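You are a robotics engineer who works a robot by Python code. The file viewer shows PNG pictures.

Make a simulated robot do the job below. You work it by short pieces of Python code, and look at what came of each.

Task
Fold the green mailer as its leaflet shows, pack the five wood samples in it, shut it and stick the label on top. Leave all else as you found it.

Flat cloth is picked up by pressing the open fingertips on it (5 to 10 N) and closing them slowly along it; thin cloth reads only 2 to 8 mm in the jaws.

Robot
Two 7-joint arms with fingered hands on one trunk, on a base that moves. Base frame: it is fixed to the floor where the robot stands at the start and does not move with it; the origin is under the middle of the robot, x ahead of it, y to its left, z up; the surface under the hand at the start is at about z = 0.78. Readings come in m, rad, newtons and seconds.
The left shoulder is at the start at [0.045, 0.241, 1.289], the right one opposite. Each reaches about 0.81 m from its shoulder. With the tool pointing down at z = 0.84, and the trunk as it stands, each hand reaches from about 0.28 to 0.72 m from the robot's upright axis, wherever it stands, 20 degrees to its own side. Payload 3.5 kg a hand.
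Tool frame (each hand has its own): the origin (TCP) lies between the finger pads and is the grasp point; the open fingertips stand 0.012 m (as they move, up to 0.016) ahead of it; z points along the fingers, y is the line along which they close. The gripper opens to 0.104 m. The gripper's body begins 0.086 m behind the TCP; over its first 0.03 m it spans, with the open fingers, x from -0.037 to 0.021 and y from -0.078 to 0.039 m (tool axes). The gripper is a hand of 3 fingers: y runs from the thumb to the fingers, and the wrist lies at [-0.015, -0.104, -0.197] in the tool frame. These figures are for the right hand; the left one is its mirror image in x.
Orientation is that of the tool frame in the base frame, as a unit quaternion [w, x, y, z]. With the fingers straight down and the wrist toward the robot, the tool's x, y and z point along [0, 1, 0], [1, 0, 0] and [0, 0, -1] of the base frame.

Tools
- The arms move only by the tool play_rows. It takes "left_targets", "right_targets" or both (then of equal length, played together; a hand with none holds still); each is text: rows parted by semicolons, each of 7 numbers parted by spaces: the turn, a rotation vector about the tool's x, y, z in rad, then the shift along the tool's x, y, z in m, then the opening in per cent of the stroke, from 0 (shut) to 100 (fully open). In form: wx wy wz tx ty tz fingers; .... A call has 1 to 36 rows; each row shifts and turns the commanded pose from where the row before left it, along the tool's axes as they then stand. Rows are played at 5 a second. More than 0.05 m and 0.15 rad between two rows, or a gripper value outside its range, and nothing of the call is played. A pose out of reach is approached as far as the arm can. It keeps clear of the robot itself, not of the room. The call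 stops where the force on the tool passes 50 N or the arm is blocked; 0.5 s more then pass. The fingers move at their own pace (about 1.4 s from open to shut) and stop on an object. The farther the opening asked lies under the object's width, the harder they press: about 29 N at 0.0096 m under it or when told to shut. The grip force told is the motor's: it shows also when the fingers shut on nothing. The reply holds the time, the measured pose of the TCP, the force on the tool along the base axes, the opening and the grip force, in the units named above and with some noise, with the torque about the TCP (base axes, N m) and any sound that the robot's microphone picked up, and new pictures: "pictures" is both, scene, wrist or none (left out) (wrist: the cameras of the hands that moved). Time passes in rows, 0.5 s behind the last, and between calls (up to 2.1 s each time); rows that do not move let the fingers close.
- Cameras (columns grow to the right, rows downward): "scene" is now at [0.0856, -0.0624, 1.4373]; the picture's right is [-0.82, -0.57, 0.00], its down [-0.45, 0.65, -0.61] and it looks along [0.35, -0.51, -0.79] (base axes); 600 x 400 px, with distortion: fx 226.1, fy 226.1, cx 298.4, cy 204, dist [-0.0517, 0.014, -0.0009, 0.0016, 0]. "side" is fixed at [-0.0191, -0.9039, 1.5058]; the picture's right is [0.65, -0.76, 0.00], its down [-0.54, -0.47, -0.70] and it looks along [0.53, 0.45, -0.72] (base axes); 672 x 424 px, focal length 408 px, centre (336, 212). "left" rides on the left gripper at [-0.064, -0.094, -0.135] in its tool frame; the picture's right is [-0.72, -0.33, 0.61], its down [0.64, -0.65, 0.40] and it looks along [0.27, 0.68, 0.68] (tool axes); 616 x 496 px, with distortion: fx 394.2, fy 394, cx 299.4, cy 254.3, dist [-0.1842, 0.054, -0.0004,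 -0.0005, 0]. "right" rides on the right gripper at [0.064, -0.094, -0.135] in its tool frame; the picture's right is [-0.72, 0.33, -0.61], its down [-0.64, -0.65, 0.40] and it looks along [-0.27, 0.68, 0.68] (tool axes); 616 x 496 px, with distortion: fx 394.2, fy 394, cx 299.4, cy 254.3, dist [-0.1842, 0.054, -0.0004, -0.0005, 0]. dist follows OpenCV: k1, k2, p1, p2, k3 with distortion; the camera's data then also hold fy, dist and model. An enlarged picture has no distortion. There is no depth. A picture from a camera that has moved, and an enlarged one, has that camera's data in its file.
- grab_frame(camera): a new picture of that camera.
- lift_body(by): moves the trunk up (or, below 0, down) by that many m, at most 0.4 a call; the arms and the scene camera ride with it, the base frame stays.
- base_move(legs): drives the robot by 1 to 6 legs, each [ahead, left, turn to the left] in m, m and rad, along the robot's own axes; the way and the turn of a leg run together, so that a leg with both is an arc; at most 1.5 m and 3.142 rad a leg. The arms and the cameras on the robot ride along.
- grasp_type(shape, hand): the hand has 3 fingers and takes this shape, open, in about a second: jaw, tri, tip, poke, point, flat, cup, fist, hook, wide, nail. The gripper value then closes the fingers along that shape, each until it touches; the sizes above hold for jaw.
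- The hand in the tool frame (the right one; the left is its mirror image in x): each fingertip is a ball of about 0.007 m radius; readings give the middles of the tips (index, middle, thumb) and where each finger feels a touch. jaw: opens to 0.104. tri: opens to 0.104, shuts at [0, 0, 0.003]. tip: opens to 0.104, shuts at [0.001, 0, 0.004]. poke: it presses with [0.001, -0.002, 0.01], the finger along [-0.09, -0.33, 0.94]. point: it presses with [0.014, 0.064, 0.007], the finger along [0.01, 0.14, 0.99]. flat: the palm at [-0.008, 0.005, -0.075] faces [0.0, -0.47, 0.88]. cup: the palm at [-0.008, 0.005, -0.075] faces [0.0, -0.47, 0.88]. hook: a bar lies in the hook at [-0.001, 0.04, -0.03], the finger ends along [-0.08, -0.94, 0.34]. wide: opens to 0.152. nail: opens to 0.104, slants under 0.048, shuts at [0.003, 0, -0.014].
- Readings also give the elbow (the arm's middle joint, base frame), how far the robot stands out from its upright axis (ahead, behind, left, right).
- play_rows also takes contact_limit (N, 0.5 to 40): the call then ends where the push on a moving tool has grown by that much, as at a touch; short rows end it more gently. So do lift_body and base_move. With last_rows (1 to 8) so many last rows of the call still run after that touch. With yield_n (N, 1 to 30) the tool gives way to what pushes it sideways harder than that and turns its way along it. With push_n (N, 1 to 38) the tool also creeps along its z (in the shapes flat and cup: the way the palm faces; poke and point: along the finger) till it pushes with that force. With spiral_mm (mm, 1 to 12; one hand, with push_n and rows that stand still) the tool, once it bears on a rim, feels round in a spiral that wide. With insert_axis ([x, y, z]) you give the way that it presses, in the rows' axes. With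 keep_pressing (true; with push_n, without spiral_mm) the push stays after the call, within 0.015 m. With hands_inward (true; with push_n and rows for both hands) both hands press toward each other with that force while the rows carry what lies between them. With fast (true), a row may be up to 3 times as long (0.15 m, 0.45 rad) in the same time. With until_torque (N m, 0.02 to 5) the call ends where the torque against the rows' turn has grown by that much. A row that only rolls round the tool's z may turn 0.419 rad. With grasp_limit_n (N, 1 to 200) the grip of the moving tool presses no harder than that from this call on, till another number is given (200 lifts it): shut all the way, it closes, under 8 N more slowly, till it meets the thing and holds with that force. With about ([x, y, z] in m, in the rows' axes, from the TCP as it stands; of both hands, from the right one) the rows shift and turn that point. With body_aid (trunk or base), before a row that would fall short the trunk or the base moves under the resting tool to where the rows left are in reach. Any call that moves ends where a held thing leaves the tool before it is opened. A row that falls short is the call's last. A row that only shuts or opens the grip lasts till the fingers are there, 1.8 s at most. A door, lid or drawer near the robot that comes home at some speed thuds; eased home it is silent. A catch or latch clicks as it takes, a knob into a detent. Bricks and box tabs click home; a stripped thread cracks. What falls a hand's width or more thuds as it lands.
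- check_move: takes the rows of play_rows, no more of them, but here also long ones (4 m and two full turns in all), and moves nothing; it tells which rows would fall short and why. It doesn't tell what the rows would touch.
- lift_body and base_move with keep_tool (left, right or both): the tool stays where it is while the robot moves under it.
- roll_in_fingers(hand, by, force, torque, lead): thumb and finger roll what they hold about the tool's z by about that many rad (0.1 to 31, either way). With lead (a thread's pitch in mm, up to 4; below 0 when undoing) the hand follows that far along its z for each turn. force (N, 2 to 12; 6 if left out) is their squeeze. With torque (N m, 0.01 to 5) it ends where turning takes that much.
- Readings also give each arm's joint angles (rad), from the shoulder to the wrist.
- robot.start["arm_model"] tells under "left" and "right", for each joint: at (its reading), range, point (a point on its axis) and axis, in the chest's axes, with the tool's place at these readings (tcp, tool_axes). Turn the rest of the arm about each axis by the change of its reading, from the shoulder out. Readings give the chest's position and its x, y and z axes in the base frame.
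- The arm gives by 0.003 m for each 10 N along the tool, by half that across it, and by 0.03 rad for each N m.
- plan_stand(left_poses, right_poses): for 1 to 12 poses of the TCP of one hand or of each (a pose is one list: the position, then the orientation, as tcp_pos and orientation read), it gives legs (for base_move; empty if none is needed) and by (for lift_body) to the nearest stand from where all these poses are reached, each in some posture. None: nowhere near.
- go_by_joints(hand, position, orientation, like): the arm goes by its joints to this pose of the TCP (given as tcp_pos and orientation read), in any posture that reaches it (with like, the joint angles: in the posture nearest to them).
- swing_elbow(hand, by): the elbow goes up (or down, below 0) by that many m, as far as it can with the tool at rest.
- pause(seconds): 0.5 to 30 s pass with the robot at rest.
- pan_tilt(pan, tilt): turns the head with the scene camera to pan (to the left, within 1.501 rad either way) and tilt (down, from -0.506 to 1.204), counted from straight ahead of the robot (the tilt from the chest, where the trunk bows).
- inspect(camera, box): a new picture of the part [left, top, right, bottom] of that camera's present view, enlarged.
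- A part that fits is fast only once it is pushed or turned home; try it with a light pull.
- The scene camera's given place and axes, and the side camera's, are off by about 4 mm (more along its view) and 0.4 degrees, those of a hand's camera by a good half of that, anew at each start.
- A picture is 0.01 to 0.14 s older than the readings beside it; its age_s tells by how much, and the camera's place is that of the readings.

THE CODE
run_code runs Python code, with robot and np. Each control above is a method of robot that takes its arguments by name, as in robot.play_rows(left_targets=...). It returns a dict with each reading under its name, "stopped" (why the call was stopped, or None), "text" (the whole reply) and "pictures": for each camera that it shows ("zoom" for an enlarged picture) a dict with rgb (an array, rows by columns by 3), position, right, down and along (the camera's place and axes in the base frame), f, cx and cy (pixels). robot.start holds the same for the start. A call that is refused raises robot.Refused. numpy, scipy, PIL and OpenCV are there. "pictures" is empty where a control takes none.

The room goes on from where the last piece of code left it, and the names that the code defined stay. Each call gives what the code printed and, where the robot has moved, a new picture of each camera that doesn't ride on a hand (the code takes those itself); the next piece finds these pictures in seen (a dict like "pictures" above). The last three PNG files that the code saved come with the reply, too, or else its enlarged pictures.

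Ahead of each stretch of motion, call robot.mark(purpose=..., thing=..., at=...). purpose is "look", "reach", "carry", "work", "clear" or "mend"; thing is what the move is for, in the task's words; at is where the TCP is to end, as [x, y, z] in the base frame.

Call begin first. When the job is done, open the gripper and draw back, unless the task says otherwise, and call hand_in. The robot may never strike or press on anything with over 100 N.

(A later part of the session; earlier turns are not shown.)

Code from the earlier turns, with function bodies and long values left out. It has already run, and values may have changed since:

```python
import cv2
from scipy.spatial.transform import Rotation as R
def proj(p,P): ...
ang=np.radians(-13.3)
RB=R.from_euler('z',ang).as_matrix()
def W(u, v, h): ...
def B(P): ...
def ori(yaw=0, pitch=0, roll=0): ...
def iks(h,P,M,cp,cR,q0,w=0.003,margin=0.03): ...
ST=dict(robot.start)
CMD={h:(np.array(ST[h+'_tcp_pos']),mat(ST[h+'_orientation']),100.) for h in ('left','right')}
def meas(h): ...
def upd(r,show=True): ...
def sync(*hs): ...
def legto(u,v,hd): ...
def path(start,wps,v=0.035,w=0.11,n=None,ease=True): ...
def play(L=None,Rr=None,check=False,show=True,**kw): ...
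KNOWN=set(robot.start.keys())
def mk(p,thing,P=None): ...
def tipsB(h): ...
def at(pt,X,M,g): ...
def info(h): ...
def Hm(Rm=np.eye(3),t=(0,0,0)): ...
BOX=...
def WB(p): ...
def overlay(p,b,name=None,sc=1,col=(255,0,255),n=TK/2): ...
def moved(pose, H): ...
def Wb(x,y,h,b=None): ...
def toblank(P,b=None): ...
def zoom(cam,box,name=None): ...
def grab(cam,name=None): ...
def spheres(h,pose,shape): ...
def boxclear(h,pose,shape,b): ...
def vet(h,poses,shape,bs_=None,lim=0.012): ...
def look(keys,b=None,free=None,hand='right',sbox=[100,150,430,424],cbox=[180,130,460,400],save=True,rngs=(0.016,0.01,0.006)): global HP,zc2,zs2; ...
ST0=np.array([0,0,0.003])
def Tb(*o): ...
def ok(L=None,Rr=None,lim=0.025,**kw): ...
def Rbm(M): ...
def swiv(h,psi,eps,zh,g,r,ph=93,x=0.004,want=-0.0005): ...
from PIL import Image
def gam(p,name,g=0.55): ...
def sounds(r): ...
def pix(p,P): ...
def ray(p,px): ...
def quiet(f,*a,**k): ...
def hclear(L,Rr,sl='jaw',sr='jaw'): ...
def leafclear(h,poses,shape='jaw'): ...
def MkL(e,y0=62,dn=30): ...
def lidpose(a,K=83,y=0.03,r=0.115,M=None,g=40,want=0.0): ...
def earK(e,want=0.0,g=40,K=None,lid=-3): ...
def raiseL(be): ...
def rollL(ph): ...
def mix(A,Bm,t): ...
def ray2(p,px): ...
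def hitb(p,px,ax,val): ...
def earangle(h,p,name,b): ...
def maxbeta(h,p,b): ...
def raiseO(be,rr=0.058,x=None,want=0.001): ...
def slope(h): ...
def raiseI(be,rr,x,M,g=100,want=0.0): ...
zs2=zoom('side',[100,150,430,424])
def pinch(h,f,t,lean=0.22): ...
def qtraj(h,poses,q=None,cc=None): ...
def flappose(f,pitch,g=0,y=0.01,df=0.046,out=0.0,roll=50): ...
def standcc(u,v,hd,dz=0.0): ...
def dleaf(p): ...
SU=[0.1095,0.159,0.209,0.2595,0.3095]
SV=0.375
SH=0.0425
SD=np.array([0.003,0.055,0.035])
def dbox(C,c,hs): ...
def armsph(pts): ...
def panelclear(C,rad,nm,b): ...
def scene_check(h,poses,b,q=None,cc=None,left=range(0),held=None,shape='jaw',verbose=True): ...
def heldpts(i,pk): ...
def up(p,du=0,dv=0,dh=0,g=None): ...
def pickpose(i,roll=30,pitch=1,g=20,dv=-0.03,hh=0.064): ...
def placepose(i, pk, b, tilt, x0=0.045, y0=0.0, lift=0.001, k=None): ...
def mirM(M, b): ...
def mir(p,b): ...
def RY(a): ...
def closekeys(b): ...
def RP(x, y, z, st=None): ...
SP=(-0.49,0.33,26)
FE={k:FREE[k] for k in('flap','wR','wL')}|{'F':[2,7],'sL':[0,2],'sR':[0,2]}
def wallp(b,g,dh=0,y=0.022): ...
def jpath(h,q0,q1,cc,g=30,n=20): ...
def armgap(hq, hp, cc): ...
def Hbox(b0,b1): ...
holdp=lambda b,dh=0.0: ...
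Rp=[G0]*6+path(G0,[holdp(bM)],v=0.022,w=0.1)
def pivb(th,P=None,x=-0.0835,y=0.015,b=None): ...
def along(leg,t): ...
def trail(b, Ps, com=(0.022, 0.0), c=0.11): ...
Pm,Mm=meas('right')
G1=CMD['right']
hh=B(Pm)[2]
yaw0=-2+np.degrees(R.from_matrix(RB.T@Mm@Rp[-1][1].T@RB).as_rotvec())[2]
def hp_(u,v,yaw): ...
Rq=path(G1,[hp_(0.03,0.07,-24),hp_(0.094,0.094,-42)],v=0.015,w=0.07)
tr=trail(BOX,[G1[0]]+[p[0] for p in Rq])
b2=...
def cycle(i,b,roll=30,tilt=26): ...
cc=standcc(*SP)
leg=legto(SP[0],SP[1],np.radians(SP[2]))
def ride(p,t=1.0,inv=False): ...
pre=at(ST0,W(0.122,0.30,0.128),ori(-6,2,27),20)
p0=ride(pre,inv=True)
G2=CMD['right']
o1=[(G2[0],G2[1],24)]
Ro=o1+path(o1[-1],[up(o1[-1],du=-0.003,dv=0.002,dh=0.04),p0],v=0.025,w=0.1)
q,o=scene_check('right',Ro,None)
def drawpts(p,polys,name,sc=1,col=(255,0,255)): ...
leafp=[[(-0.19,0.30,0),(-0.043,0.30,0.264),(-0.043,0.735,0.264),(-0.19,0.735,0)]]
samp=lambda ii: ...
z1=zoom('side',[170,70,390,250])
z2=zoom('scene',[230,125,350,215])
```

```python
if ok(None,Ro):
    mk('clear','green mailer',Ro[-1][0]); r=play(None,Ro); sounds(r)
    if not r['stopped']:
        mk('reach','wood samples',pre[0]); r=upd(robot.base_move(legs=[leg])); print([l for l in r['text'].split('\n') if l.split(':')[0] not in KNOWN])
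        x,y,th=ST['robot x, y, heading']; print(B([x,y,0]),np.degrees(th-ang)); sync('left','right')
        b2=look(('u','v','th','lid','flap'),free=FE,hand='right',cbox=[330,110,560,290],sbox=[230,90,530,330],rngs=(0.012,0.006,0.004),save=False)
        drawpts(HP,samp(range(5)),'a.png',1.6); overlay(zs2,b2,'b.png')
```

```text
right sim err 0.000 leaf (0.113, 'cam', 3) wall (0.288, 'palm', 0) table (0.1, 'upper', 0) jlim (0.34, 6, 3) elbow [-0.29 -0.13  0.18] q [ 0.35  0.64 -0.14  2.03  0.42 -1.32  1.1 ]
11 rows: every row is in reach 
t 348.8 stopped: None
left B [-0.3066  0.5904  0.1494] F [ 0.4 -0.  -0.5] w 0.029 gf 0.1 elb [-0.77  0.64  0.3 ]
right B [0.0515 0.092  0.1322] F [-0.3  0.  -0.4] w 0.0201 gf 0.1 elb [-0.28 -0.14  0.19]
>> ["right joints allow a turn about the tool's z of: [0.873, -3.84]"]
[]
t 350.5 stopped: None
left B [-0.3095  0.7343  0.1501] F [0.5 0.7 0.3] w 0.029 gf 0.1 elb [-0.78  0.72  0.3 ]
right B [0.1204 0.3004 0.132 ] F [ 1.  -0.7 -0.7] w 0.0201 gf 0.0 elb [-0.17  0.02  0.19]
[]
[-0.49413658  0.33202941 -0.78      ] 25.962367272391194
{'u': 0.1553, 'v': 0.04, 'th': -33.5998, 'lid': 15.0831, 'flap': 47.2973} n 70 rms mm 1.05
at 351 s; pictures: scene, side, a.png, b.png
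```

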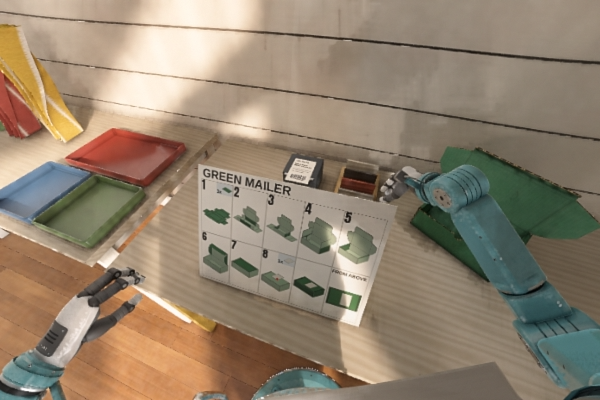

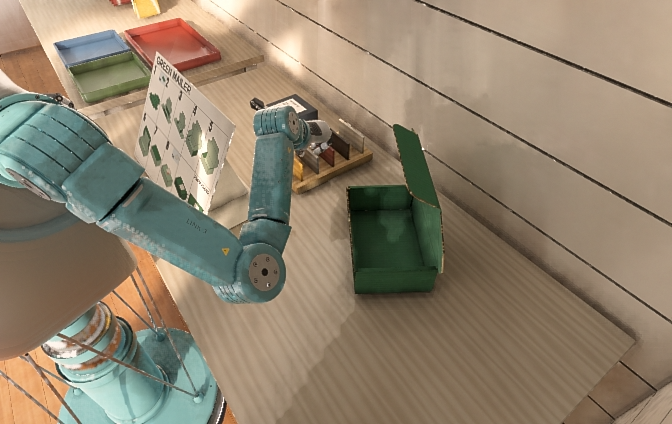

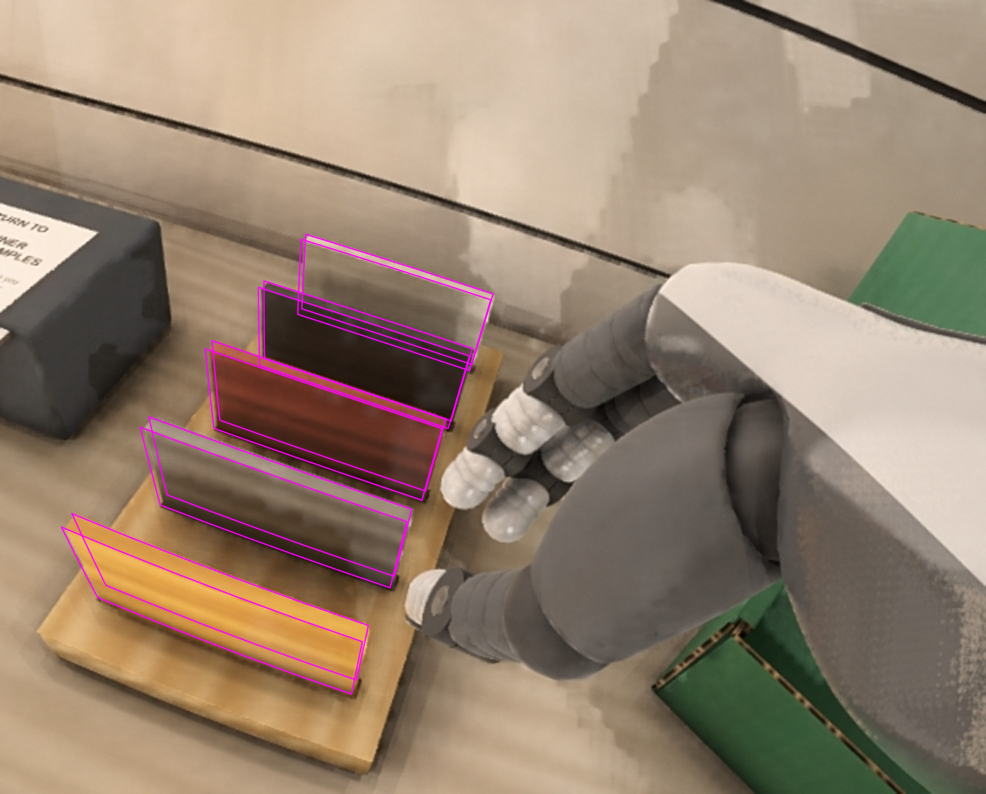

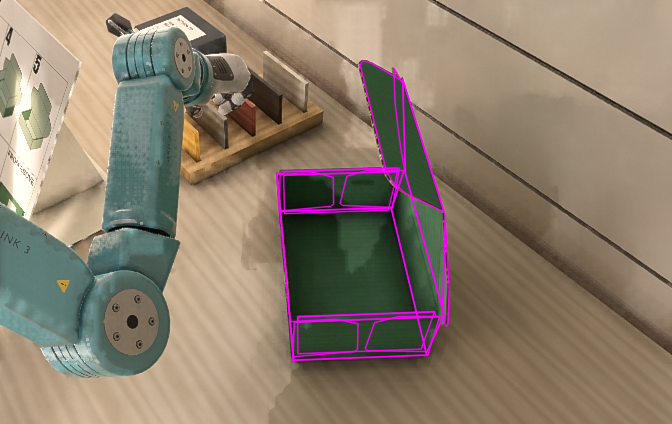

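```python
BOX.update(u=0.1535,v=0.041,th=-33.5,lid=14.5,flap=47.5)
pk,w=cycle(0,BOX)
Ra=path(CMD['right'],[up(pk,dv=-0.012,dh=0.032),pk],v=0.02,w=0.1)+[up(pk,g=0)]
scene_check('right',Ra[:-1],BOX,left=range(5))
if ok(None,Ra,lim=0.02):
    mk('reach','wood samples',pk[0]); r=play(None,Ra,grasp_limit_n=15); sounds(r); info('right')
    HP=grab('right'); drawpts(HP,samp(range(5)),'a.png',1.4)
```

```text
{'leaf': (0.029, 'cam', 2), 'box': (0.104, 'F', 'middle', 0), 'wall': (0.242, 'index', 0), 'rack': (0.006, 'indextip', 5), 'table': (0.051, 'middletip', 6), 'jl': (0.48, 4, 0), 'err': (0,), 'step': (-0.06, 3)} q [ 0.32  0.56 -0.25  1.88  0.4  -1.08  1.03] elb [-0.19  0.04  0.17]
right sim err 0.000 leaf (0.028, 'fore', 4) wall (0.247, 'palm', 0) table (0.095, 'upper', 6) jlim (0.48, 4, 0) elbow [-0.19  0.04  0.17] q [ 0.32  0.56 -0.25  1.88  0.4  -1.08  1.03]
8 rows: every row is in reach 
t 353.6 stopped: None
left B [-0.3085  0.7377  0.1496] F [-0.7  0.7 -0.2] w 0.029 gf 0.0 elb [-0.78  0.72  0.3 ]
right B [0.1096 0.3434 0.0673] F [-0.6  0.2 -0.8] w 0.002 gf 14.9 elb [-0.19  0.04  0.17]
>> ['right_touch: [[0.0056, 0.003, 0.0037], [-0.0106, 0.0031, 0.0032], [-0.0002, -0.0037, 0.0028]]', "right joints allow a turn about the tool's z of: [1.222, -0.698]"]
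[]
tips [[0.118, 0.351, 0.067], [0.1173, 0.3353, 0.0586], [0.1005, 0.3448, 0.0652]] tool [[0.0064, 0.0083, 0.0042], [-0.0114, 0.0075, 0.0036], [0.0002, -0.0092, 0.0023]] T [ 0.02 -0.01 -0.02]
at 354 s; pictures: scene, side, a.png
```

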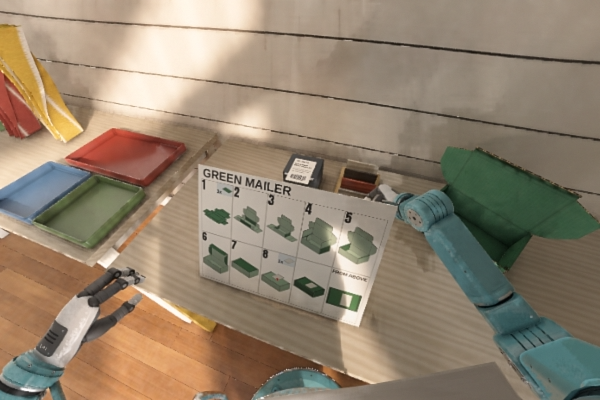

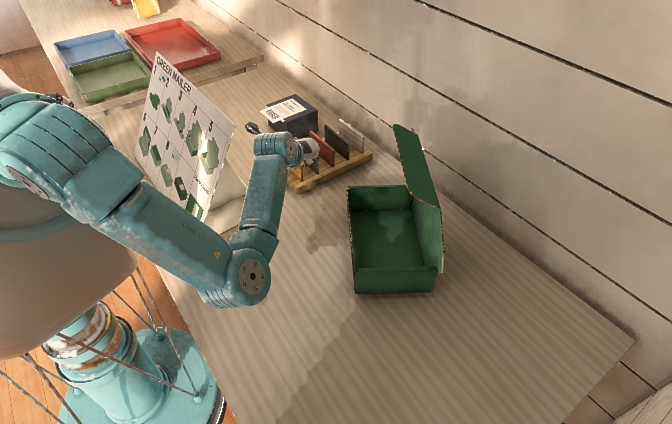

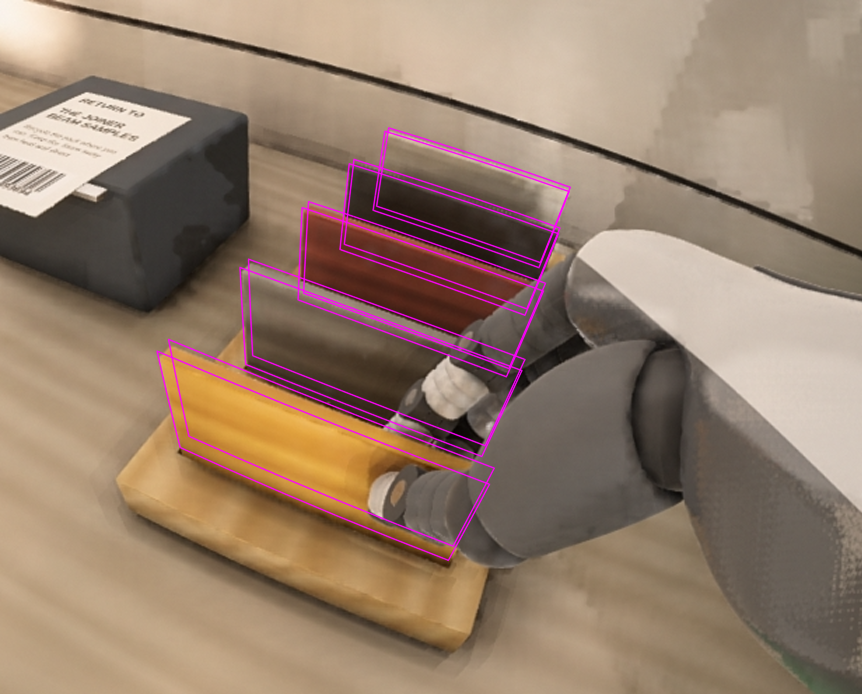

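```python
Rc=path(CMD['right'],w[:4],v=0.03,w=0.12); print([B(p[0]).round(3).tolist() for p in Rc[:5]])
scene_check('right',Rc,BOX,left=range(1,5),held=[heldpts(0,pk)]*len(Rc))
def heldpoly(i,pk,pose=None):
    P,M=meas('right') if pose is None else pose[:2]
    return [[B(P+M@pk[1].T@(W(SU[i]+s*0.003,SV+a*0.055,SH+c*0.035)-pk[0])) for a,c in((-1,-1),(-1,1),(1,1),(1,-1))] for s in(-1,1)]
if ok(None,Rc,lim=0.02):
    mk('carry','wood samples',w[-1][0]); r=play(None,Rc); sounds(r); info('right')
    HP=grab('right'); drawpts(HP,heldpoly(0,pk),'a.png',1.4); z1=zoom('side',[280,110,480,310]); drawpts(z1,heldpoly(0,pk),'b.png',1.2)
```

```text
[[0.109, 0.344, 0.072], [0.109, 0.344, 0.088], [0.109, 0.333, 0.108], [0.109, 0.309, 0.124], [0.109, 0.286, 0.135]]
  {'leaf': (0.028, 'cam', 2), 'box': (0.021, 'iL', 'held', 12), 'wall': (0.187, 'held', 15), 'rack': (0.015, 'middle', 0), 'table': (0.056, 'middletip', 0), 'jl': (0.27, 4, 8), 'err': (-0.0001, 0), 'step': (-0.09, 7)} q [-0.26  0.64  0.53  2.09  0.18 -0.92  1.17] elb [-0.3  -0.05  0.19]
right sim err 0.000 leaf (0.023, 'fore', 1) wall (0.245, 'tcp', 15) table (0.095, 'upper', 0) jlim (0.27, 4, 8) elbow [-0.3  -0.05  0.19] q [-0.26  0.64  0.53  2.09  0.18 -0.92  1.17]
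16 rows: every row is in reach 
t 357.2 stopped: None
left B [-0.3085  0.7377  0.1497] F [ 0.5 -0.5 -0.5] w 0.029 gf 0.1 elb [-0.78  0.72  0.3 ]
right B [0.1491 0.0366 0.1502] F [ 0.1  0.2 -0.8] w 0.0016 gf 15.5 elb [-0.3  -0.05  0.19]
>> ['right_touch: [[0.0055, 0.0028, 0.0042], [-0.0115, 0.0033, 0.0046], [0.0007, -0.0033, 0.0032]]', "right joints allow a turn about the tool's z of: [4.189, -5.76]"]
[]
tips [[0.1599, 0.0386, 0.1528], [0.1532, 0.0242, 0.1448], [0.1432, 0.042, 0.145]] tool [[0.0064, 0.0083, 0.0042], [-0.0114, 0.0075, 0.0036], [0.0002, -0.0092, 0.0023]] T [-0.01  0.01 -0.01]
at 357 s; pictures: scene, side, a.png, b.png
```

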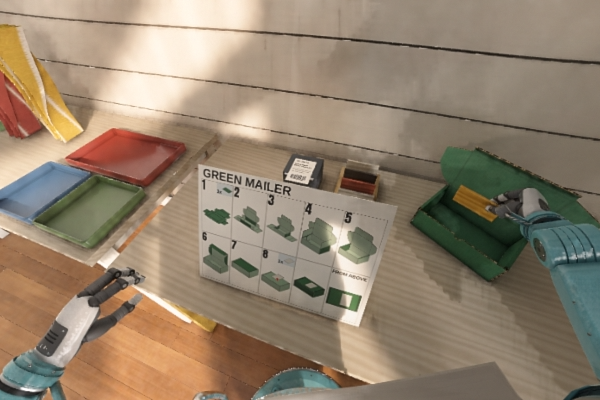

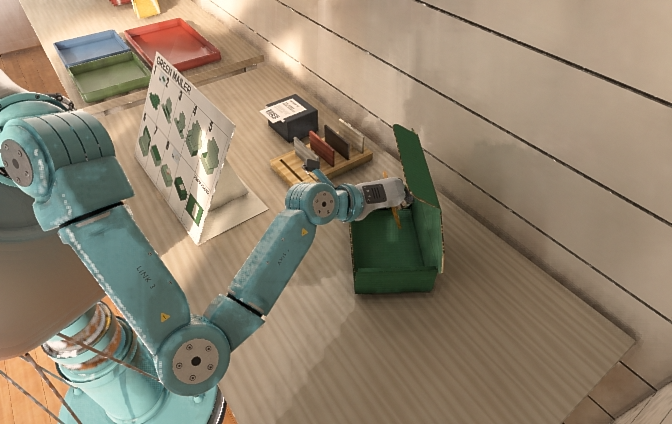

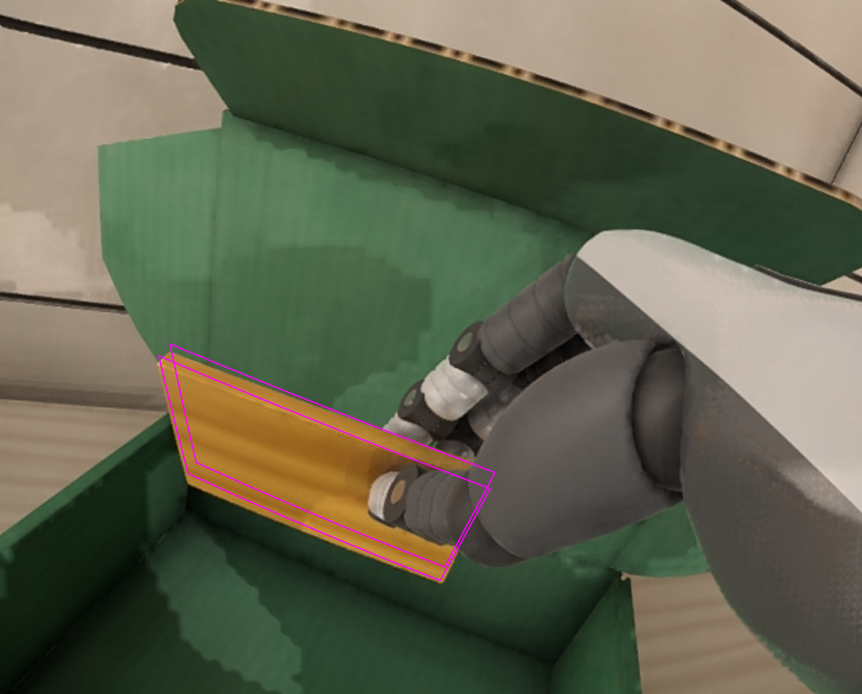

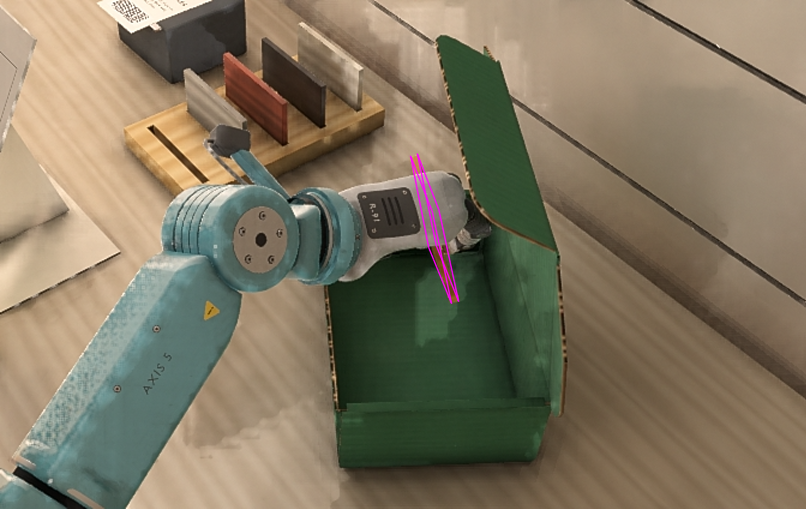

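```python
def putrows(i,pk,start,gopen=78):
    gk=up(pk,g=0); pl=placepose(i,gk,BOX,26,0.045-0.005*i,lift=0.0015)
    return pl
pl=putrows(0,pk,None)
Rl=path(CMD['right'],[pl],v=0.022,w=0.1)
op=[up(pl,g=78)]
scene_check('right',Rl+op,BOX); print([toblank(W(*c)).round(3).tolist() for c,n in zip(*spheres('right',op[0],'jaw')[::2]) if n.endswith('tip')])
if ok(None,Rl+op):
    mk('carry','wood samples',pl[0]); r=play(None,Rl+op); sounds(r)
    HP=grab('right'); gam(HP,'a.png',0.7); z1=zoom('side',[280,110,480,310]); gam(z1,'b.png',0.7)
```

```text
{'leaf': (0.181, 'cam', 0), 'box': (0.009, 'K', 'middletip', 7), 'wall': (0.204, 'indextip', 7), 'rack': (0.247, 'cam', 6), 'table': (0.026, 'thumbtip', 7), 'jl': (0.44, 4, 0), 'err': (-0.0001, 0), 'step': (-0.08, 2)} q [-0.25  0.47  0.49  1.79 -0.   -0.49  1.12] elb [-0.33 -0.02  0.16]
[[0.064, -0.024, 0.079], [0.068, -0.039, 0.072], [-0.021, -0.03, 0.034], [0.008, -0.086, 0.13], [0.003, -0.069, 0.138]]
right sim err 0.000 leaf (0.184, 'cam', 0) wall (0.241, 'tcp', 5) table (0.092, 'wrist', 6) jlim (0.44, 4, 0) elbow [-0.33 -0.02  0.16] q [-0.25  0.47  0.49  1.79 -0.   -0.49  1.12]
8 rows: every row is in reach 
t 360.3 stopped: None
left B [-0.3085  0.7377  0.1496] F [0.5 0.5 0.1] w 0.029 gf 0.1 elb [-0.78  0.72  0.3 ]
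right B [0.1561 0.0049 0.0575] F [ 0.   0.  -0.3] w 0.0832 gf 0.1 elb [-0.33 -0.02  0.16]
>> ["right joints allow a turn about the tool's z of: [4.363, -5.236]"]
[]
at 360 s; pictures: scene, side, a.png, b.png
```

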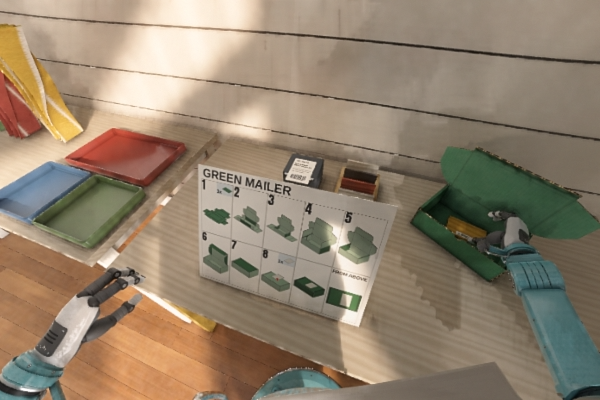

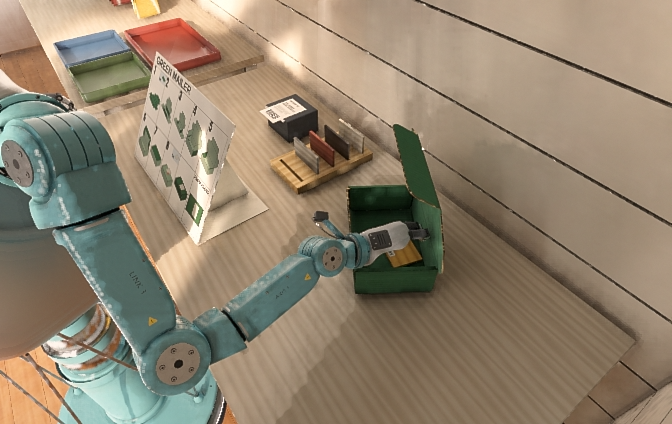

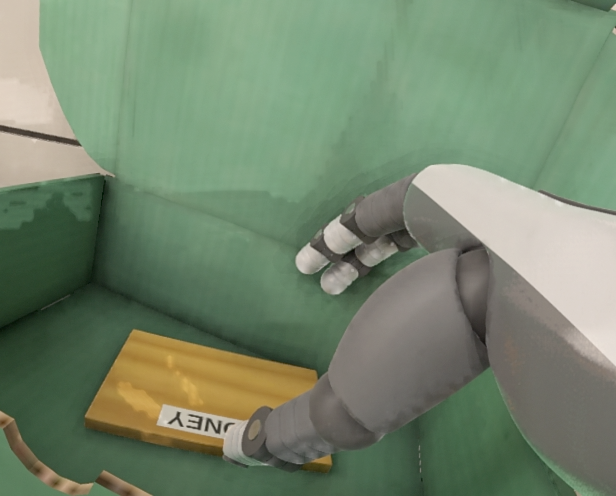

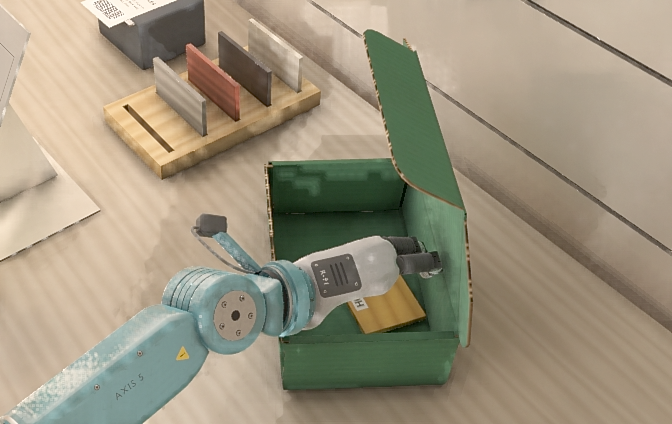

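```python
for px in[(134,330),(85,415),(318,370),(333,464)]: print('hand',hitb(HP,px,2,0.008).round(3))
for px in[(364,332),(427,316),(401,279)]: print('side',hitb(z1,px,2,0.008).round(3))
print(Tb((HP,(333,464)),(z1,(364,332))) if False else '')
info('right')
z2=zoom('right',[60,300,360,496]); gam(z2,'a.png',0.7); z3=zoom('side',[360,220,450,290]); gam(z3,'b.png',0.7)
```

```text
hand [0.047 0.057 0.008]
hand [-0.013  0.038  0.008]
hand [ 0.078 -0.046  0.008]
hand [ 0.015 -0.065  0.008]
side [ 0.009 -0.062  0.008]
side [ 0.078 -0.045  0.008]
side [0.059 0.006 0.008]

tips [[0.1953, -0.0115, 0.0777], [0.1907, -0.027, 0.0708], [0.1211, 0.0291, 0.0324]] tool [[0.0064, 0.0464, 0.0046], [-0.0112, 0.0475, 0.0041], [-0.0008, -0.0492, 0.0033]] T [0.   0.   0.04]
at 360 s; pictures: a.png, b.png
```

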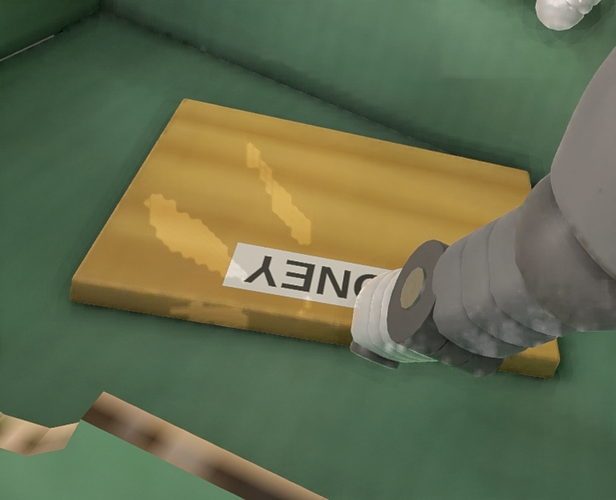

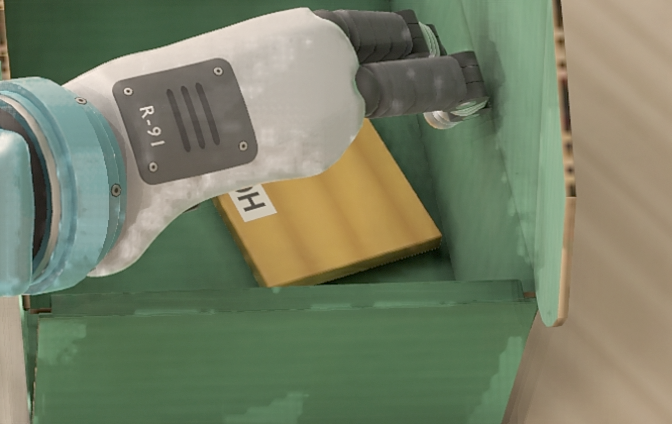

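```python
def plan(i,start,q=None,dv=-0.006,tilt=None,x0=0.042,y0=-0.004,top=None,verbose=True):
    tilt=tilt or 27+2*i
    pk=pickpose(i,30,dv=dv); gk=up(pk,g=0)
    k=i if top is None else (top-0.002)/0.006
    pl=placepose(i,gk,BOX,tilt,x0,y0,lift=0.0015,k=k); ab=placepose(i,gk,BOX,tilt*0.8,x0=0.016,y0=0.022,lift=0.093,k=0)
    a1=up(gk,dh=0.024); a2=up(gk,dv=-0.035,du=-0.005*i,dh=0.058)
    mid=(0.5*(a2[0]+ab[0])+RB@[-0.015,0,0.022],mix(gk[1],ab[1],0.5),0)
    s=toblank(start[0]); o1=(Wb(s[0]-0.022,s[1]+0.012,0.115),mix(start[1],gk[1],0.15),40)
    pre=up(pk,dv=-0.035,dh=0.042); m2=(0.5*(o1[0]+pre[0])+RB@[-0.02,0,0.018],mix(o1[1],pk[1],0.6),20)
    Ra=path(start,[o1,m2,pre,pk],v=0.034,w=0.12)+[gk]
    Rc=path(gk,[a1,a2,mid,ab,pl],v=0.031,w=0.12)+[up(pl,g=72)]
    if verbose:
        print(i,len(Ra),len(Rc)); q,_=scene_check('right',Ra[:-1],BOX,q,left=range(i,5))
        q,_=scene_check('right',Rc,BOX,q,left=range(i+1,5),held=[heldpts(i,pk)]*(len(Rc)-1)+[None])
    return pk,Ra,Rc,q
st=CMD['right']; q=None
for i in range(1,5):
    pk,Ra,Rc,q=plan(i,st,q); st=Rc[-1]
```

```text
1 18 21
  {'leaf': (0.054, 'fore', 16), 'box': (0.012, 'lid', 'middle', 0), 'wall': (0.2, 'middle', 13), 'rack': (0.007, 'indextip', 15), 'table': (0.034, 'thumbtip', 0), 'jl': (0.41, 4, 6), 'err': (-0.0001, 16), 'step': (-0.14, 10)} q [ 0.53  0.57 -0.39  1.65  0.45 -1.    1.05] elb [-0.15  0.06  0.19]
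  {'leaf': (0.049, 'fore', 1), 'box': (0.015, 'F', 'cuff', 19), 'wall': (0.183, 'held', 18), 'rack': (0.015, 'middle', 0), 'table': (0.03, 'thumbtip', 20), 'jl': (0.35, 4, 9), 'err': (0,), 'step': (-0.12, 17)} q [-0.26  0.54  0.38  1.8  -0.28 -0.52  1.43] elb [-0.32 -0.03  0.17]
2 18 21
  {'leaf': (0.082, 'fore', 16), 'box': (0.02, 'lid', 'middle', 0), 'wall': (0.149, 'middle', 14), 'rack': (0.007, 'indextip', 16), 'table': (0.038, 'thumbtip', 0), 'jl': (0.46, 4, 4), 'err': (-0.0001, 7), 'step': (-0.16, 7)} q [ 0.72  0.61 -0.54  1.41  0.58 -0.88  1.02] elb [-0.11  0.07  0.22]
  {'leaf': (0.08, 'fore', 1), 'box': (0.016, 'F', 'cuff', 19), 'wall': (0.155, 'middle', 0), 'rack': (0.016, 'middle', 0), 'table': (0.034, 'thumbtip', 20), 'jl': (0.39, 4, 11), 'err': (0,), 'step': (-0.16, 11)} q [-0.33  0.69  0.26  1.82 -0.5  -0.58  1.81] elb [-0.31 -0.07  0.2 ]
3 18 21
  {'leaf': (0.097, 'fore', 16), 'box': (0.023, 'lid', 'middle', 0), 'wall': (0.099, 'middle', 14), 'rack': (0.007, 'indextip', 16), 'table': (0.042, 'thumbtip', 0), 'jl': (0.47, 4, 4), 'err': (-0.0001, 5), 'step': (-0.26, 6)} q [ 0.93  0.59 -0.71  1.1   0.75 -0.74  0.91] elb [-0.08  0.1   0.25]
  {'leaf': (0.097, 'fore', 0), 'box': (0.018, 'F', 'cuff', 19), 'wall': (0.104, 'middle', 0), 'rack': (0.015, 'middle', 0), 'table': (0.038, 'thumbtip', 20), 'jl': (0.22, 7, 15), 'err': (-0.0002, 12), 'step': (-0.39, 12)} q [-0.25  1.35 -0.41  1.83 -0.64 -1.03  2.66] elb [-0.2  -0.12  0.34]
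4 19 21
  {'leaf': (0.128, 'cam', 7), 'box': (0.025, 'lid', 'middletip', 0), 'wall': (0.048, 'middle', 15), 'rack': (0.007, 'indextip', 17), 'table': (0.045, 'thumbtip', 0), 'jl': (0.03, 1, 11), 'err': (-0.0851, 17), 'step': (-0.42, 5)} q [-1.12  2.54  0.39  1.32  0.14 -0.14  2.97] elb [-0.03  0.11  0.47]
  {'leaf': (0.114, 'cam', 10), 'box': (0.018, 'iL', 'held', 13), 'wall': (0.054, 'middle', 0), 'rack': (0.032, 'middletip', 0), 'table': (0.041, 'thumbtip', 20), 'jl': (0.03, 2, 0), 'err': (-0.0812, 0), 'step': (-0.46, 17)} q [-0.4   1.2  -0.15  1.84 -0.71 -0.95  2.51] elb [-0.23 -0.12  0.3 ]
at 360 s; pictures: none, as the robot has not moved
```

```python
def pack(i,**kw):
    global pk,Ra,Rc,HP,z1
    pk,Ra,Rc,q=plan(i,CMD['right'],**kw)
    if not ok(None,Ra,lim=0.02): return
    mk('reach','wood samples',pk[0]); r=play(None,Ra); sounds(r); print(ST['right_joint angles'])
    if r['stopped'] or len(r.get('right_touch',[]))<3: print('grip?'); return
    if not ok(None,Rc,lim=0.02): return
    mk('carry','wood samples',Rc[-1][0]); r=play(None,Rc); sounds(r); print(ST['right_joint angles'])
    HP=grab('right'); gam(HP,'a.png',0.7); z1=zoom('side',[280,110,480,310]); gam(z1,'b.png',0.7)
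pack(1)
```

```text
1 18 21
  {'leaf': (0.054, 'fore', 16), 'box': (0.012, 'lid', 'middle', 0), 'wall': (0.2, 'middle', 13), 'rack': (0.007, 'indextip', 15), 'table': (0.034, 'thumbtip', 0), 'jl': (0.41, 4, 6), 'err': (-0.0001, 16), 'step': (-0.14, 10)} q [ 0.53  0.57 -0.39  1.65  0.45 -1.    1.05] elb [-0.15  0.06  0.19]
  {'leaf': (0.049, 'fore', 1), 'box': (0.015, 'F', 'cuff', 19), 'wall': (0.183, 'held', 18), 'rack': (0.015, 'middle', 0), 'table': (0.03, 'thumbtip', 20), 'jl': (0.35, 4, 9), 'err': (0,), 'step': (-0.12, 17)} q [-0.26  0.54  0.38  1.8  -0.28 -0.52  1.43] elb [-0.32 -0.03  0.17]
right sim err 0.000 leaf (0.047, 'fore', 16) wall (0.202, 'palm', 13) table (0.1, 'upper', 0) jlim (0.41, 4, 6) elbow [-0.15  0.06  0.19] q [ 0.53  0.57 -0.39  1.65  0.45 -1.    1.05]
18 rows: every row is in reach 
t 365.5 stopped: None
left B [-0.3084  0.7377  0.1496] F [ 0.1 -0.1 -0.5] w 0.029 gf 0.1 elb [-0.78  0.72  0.3 ]
right B [0.1574 0.3686 0.0661] F [ 0.1  0.3 -0.6] w 0.0027 gf 15.0 elb [-0.15  0.06  0.18]
>> ['right_touch: [[0.0063, 0.003, 0.0038], [-0.011, 0.0029, 0.0032], [-0.0004, -0.0033, 0.0028]]', "right joints allow a turn about the tool's z of: [2.094, -0.698]"]
[]
[0.51, 0.55, -0.363, 1.658, 0.442, -1.012, 1.025]
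right sim err 0.000 leaf (0.041, 'fore', 1) wall (0.202, 'palm', 0) table (0.09, 'wrist', 19) jlim (0.35, 4, 9) elbow [-0.32 -0.02  0.17] q [-0.24  0.51  0.4   1.8  -0.24 -0.51  1.36]
21 rows: every row is in reach 
t 371.2 stopped: None
left B [-0.3085  0.7377  0.1496] F [ 0.1 -0.4 -0.5] w 0.029 gf 0.1 elb [-0.78  0.72  0.3 ]
right B [0.1603 0.0258 0.06  ] F [0.5 0.6 0. ] w 0.0758 gf 0.0 elb [-0.32 -0.02  0.17]
>> ["right joints allow a turn about the tool's z of: [4.538, -5.236]"]
[]
[-0.236, 0.494, 0.398, 1.805, -0.239, -0.506, 1.339]
at 371 s; pictures: scene, side, a.png, b.png
```

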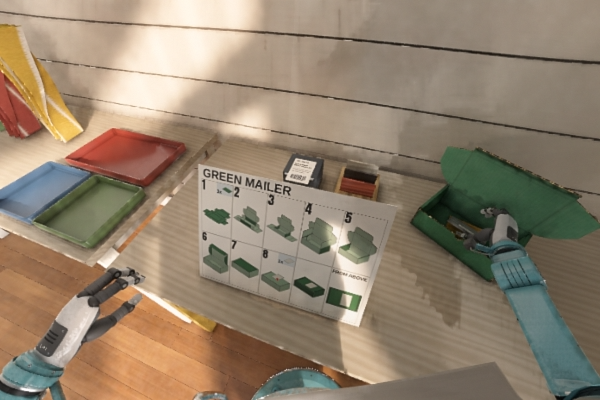

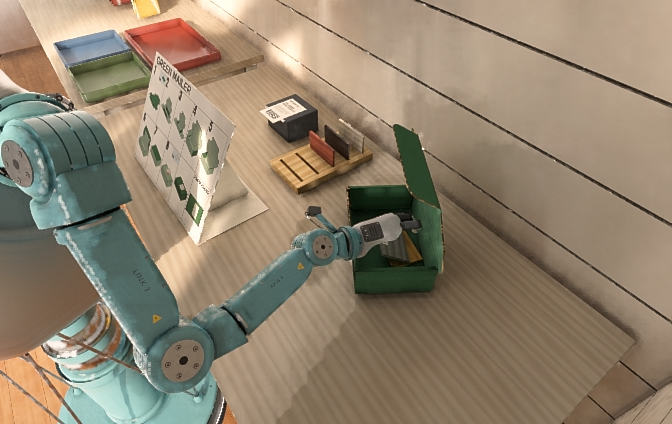

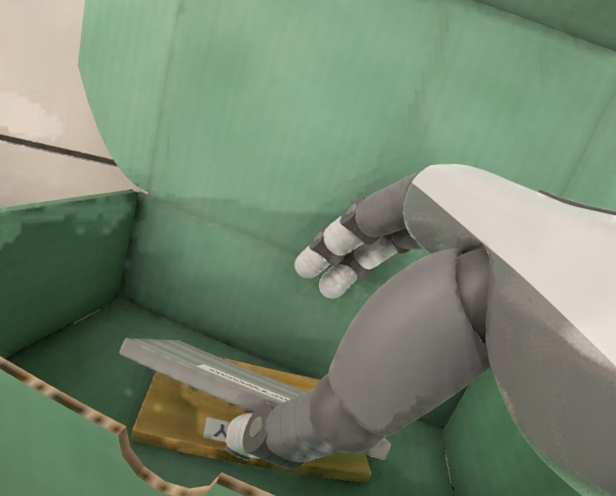

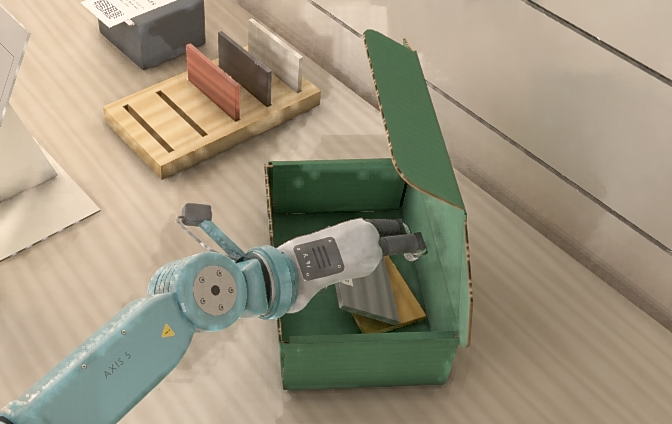

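```python
print([toblank(W(*t)).round(4) for t in tipsB('right')])
print(Tb((HP,120,352),(z1,336,262)) if False else '')
for px in[(398,322)]: print('side foot',hitb(z1,px,2,0.012).round(3))
for px in[(341,306)]: print('side top',[hitb(z1,px,2,h).round(3) for h in(0.035,0.045,0.055)])
print('hand top',[hitb(HP,(120,352),2,h).round(3) for h in(0.035,0.045,0.055)])
s=toblank(CMD['right'][0]); 
for dx,dh,g in[(0,0,72),(0,0,90),(-0.012,0.003,85),(-0.022,0.012,85),(-0.028,0.03,75)]:
    p=(Wb(s[0]+dx,s[1],s[2]+dh),CMD['right'][1],g); t=toblank(p[0]+p[1]@np.array([0,-0.008-0.052*g/100,0.003])); bc=boxclear('right',p,'jaw',BOX)
    print(dx,dh,g,t.round(3),'from foot',np.hypot(t[0]-0.042,t[2]-0.008).round(4),bc['F'],bc['K'],bc['lid'])
```

```text
[array([ 0.0525, -0.0014,  0.0811]), array([ 0.0562, -0.0165,  0.0741]), array([-0.0245, -0.0069,  0.0349])]

side foot [ 0.045 -0.054  0.012]
side top [array([-0.015, -0.049,  0.035]), array([-0.017, -0.057,  0.045]), array([-0.019, -0.064,  0.055])]
hand top [array([-0.007,  0.056,  0.035]), array([-0.019,  0.049,  0.045]), array([-0.032,  0.043,  0.055])]
0 0 72 [-0.022 -0.01   0.038] from foot 0.0706 (0.0146, 'cuff') (0.0192, 'middletip') (0.0185, 'middle')
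0 0 90 [-0.03  -0.01   0.033] from foot 0.0764 (0.0146, 'cuff') (0.0119, 'middletip') (0.0101, 'middletip')
-0.012 0.003 85 [-0.04  -0.01   0.037] from foot 0.087 (0.0161, 'thumb') (0.0262, 'middletip') (0.0239, 'middletip')
-0.022 0.012 85 [-0.05  -0.01   0.046] from foot 0.0996 (0.01, 'thumb') (0.0383, 'middletip') (0.0324, 'middletip')
-0.028 0.03 75 [-0.051 -0.01   0.067] from foot 0.1105 (0.0154, 'thumb') (0.0544, 'middletip') (0.0404, 'middle')
at 371 s; pictures: none, as the robot has not moved
```

```python
def bshift(p,dx,dy,dh,g=None,b=None):
    s=toblank(p[0],b); return (Wb(s[0]+dx,s[1]+dy,s[2]+dh,b),p[1],p[2] if g is None else g)
def plan(i,start,q=None,dv=-0.006,tilt=None,x0=0.042,y0=-0.004,top=None,verbose=True,pre0=None,roll=30,yaw=0):
    tilt=tilt or 27+2*i
    pk=pickpose(i,roll,dv=dv); gk=up(pk,g=0)
    k=i if top is None else (top-0.002)/0.006
    pl=placepose(i,gk,BOX,tilt,x0,y0,lift=0.0015,k=k); ab=placepose(i,gk,BOX,tilt*0.8,x0=0.016,y0=0.022,lift=0.093,k=0)
    a1=up(gk,dh=0.024); a2=up(gk,dv=-0.035,du=-0.005*i,dh=0.058)
    mid=(0.5*(a2[0]+ab[0])+RB@[-0.015,0,0.022],mix(gk[1],ab[1],0.5),0)
    pre0=pre0 or []; st=pre0[-1] if pre0 else start
    s=toblank(st[0]); o0=bshift(st,-0.006,0.002,0.028,70); o1=(Wb(s[0]-0.012,s[1]+0.02,0.125),mix(st[1],gk[1],0.2),35)
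    pre=up(pk,dv=-0.035,dh=0.042); m2=(0.5*(o1[0]+pre[0])+RB@[-0.02,0,0.014],mix(o1[1],pk[1],0.6),20)
    Ra=pre0+path(st,[o0,o1,m2,pre,pk],v=0.034,w=0.12)+[gk]
    Rc=path(gk,[a1,a2,mid,ab,pl],v=0.031,w=0.12)+[up(pl,g=70),bshift(pl,-0.006,0,0.001,78),bshift(pl,-0.012,0,0.003,82)]
    if verbose:
        print(i,len(Ra),len(Rc)); q,_=scene_check('right',Ra[:-1],BOX,q,left=range(i,5))
        q,_=scene_check('right',Rc,BOX,q,left=range(i+1,5),held=[heldpts(i,pk)]*(len(Rc)-3)+[None]*3)
    return pk,Ra,Rc,q
c0=CMD['right']; pre0=[bshift(c0,-0.005,0,0.001,79),bshift(c0,-0.011,0,0.002,84),bshift(c0,-0.014,0,0.004,84)]
pack(2,pre0=pre0,x0=0.038)
```

```text
2 21 23
  {'leaf': (0.081, 'fore', 19), 'box': (0.015, 'F', 'thumb', 2), 'wall': (0.149, 'middle', 17), 'rack': (0.007, 'indextip', 19), 'table': (0.029, 'thumbtip', 0), 'jl': (0.47, 4, 8), 'err': (-0.0002, 3), 'step': (-0.17, 5)} q [ 0.7   0.59 -0.5   1.41  0.56 -0.9   0.99] elb [-0.11  0.08  0.21]
  {'leaf': (0.078, 'fore', 1), 'box': (0.011, 'F', 'thumb', 22), 'wall': (0.155, 'middle', 0), 'rack': (0.016, 'middle', 0), 'table': (0.033, 'thumbtip', 21), 'jl': (0.4, 4, 11), 'err': (-0.0001, 21), 'step': (-0.14, 10)} q [-0.34  0.6   0.32  1.88 -0.46 -0.58  1.67] elb [-0.33 -0.05  0.19]
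right sim err 0.000 leaf (0.073, 'fore', 19) wall (0.151, 'palm', 17) table (0.091, 'wrist', 0) jlim (0.47, 4, 8) elbow [-0.11  0.08  0.21] q [ 0.7   0.59 -0.5   1.41  0.56 -0.9   0.99]
21 rows: every row is in reach 
t 376.9 stopped: None
left B [-0.3084  0.7377  0.1496] F [-0.1  0.3 -0.1] w 0.029 gf 0.0 elb [-0.78  0.72  0.3 ]
right B [0.2105 0.3682 0.065 ] F [0.9 0.4 0.3] w 0.0043 gf 15.3 elb [-0.11  0.08  0.21]
>> ['right_touch: [[0.0063, 0.0032, 0.0046], [-0.0113, 0.0021, 0.0044], [0.0001, -0.0046, 0.002]]', "right joints allow a turn about the tool's z of: [1.571, -0.524]"]
[]
[0.695, 0.565, -0.473, 1.396, 0.55, -0.909, 0.963]
right sim err 0.000 leaf (0.07, 'fore', 1) wall (0.152, 'palm', 0) table (0.091, 'fore', 19) jlim (0.4, 4, 11) elbow [-0.33 -0.04  0.18] q [-0.32  0.56  0.34  1.88 -0.42 -0.56  1.59]
23 rows: every row is in reach 
t 383.3 stopped: None
left B [-0.3086  0.7377  0.1496] F [ 0.2  0.8 -0.4] w 0.029 gf 0.0 elb [-0.78  0.72  0.3 ]
right B [0.1458 0.0313 0.0713] F [-0.3  0.1  0.2] w 0.0845 gf 0.0 elb [-0.33 -0.04  0.18]
>> ["right joints allow a turn about the tool's z of: [4.712, -5.236]"]
[]
[-0.321, 0.541, 0.358, 1.885, -0.401, -0.55, 1.552]
at 383 s; pictures: scene, side, a.png, b.png
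```

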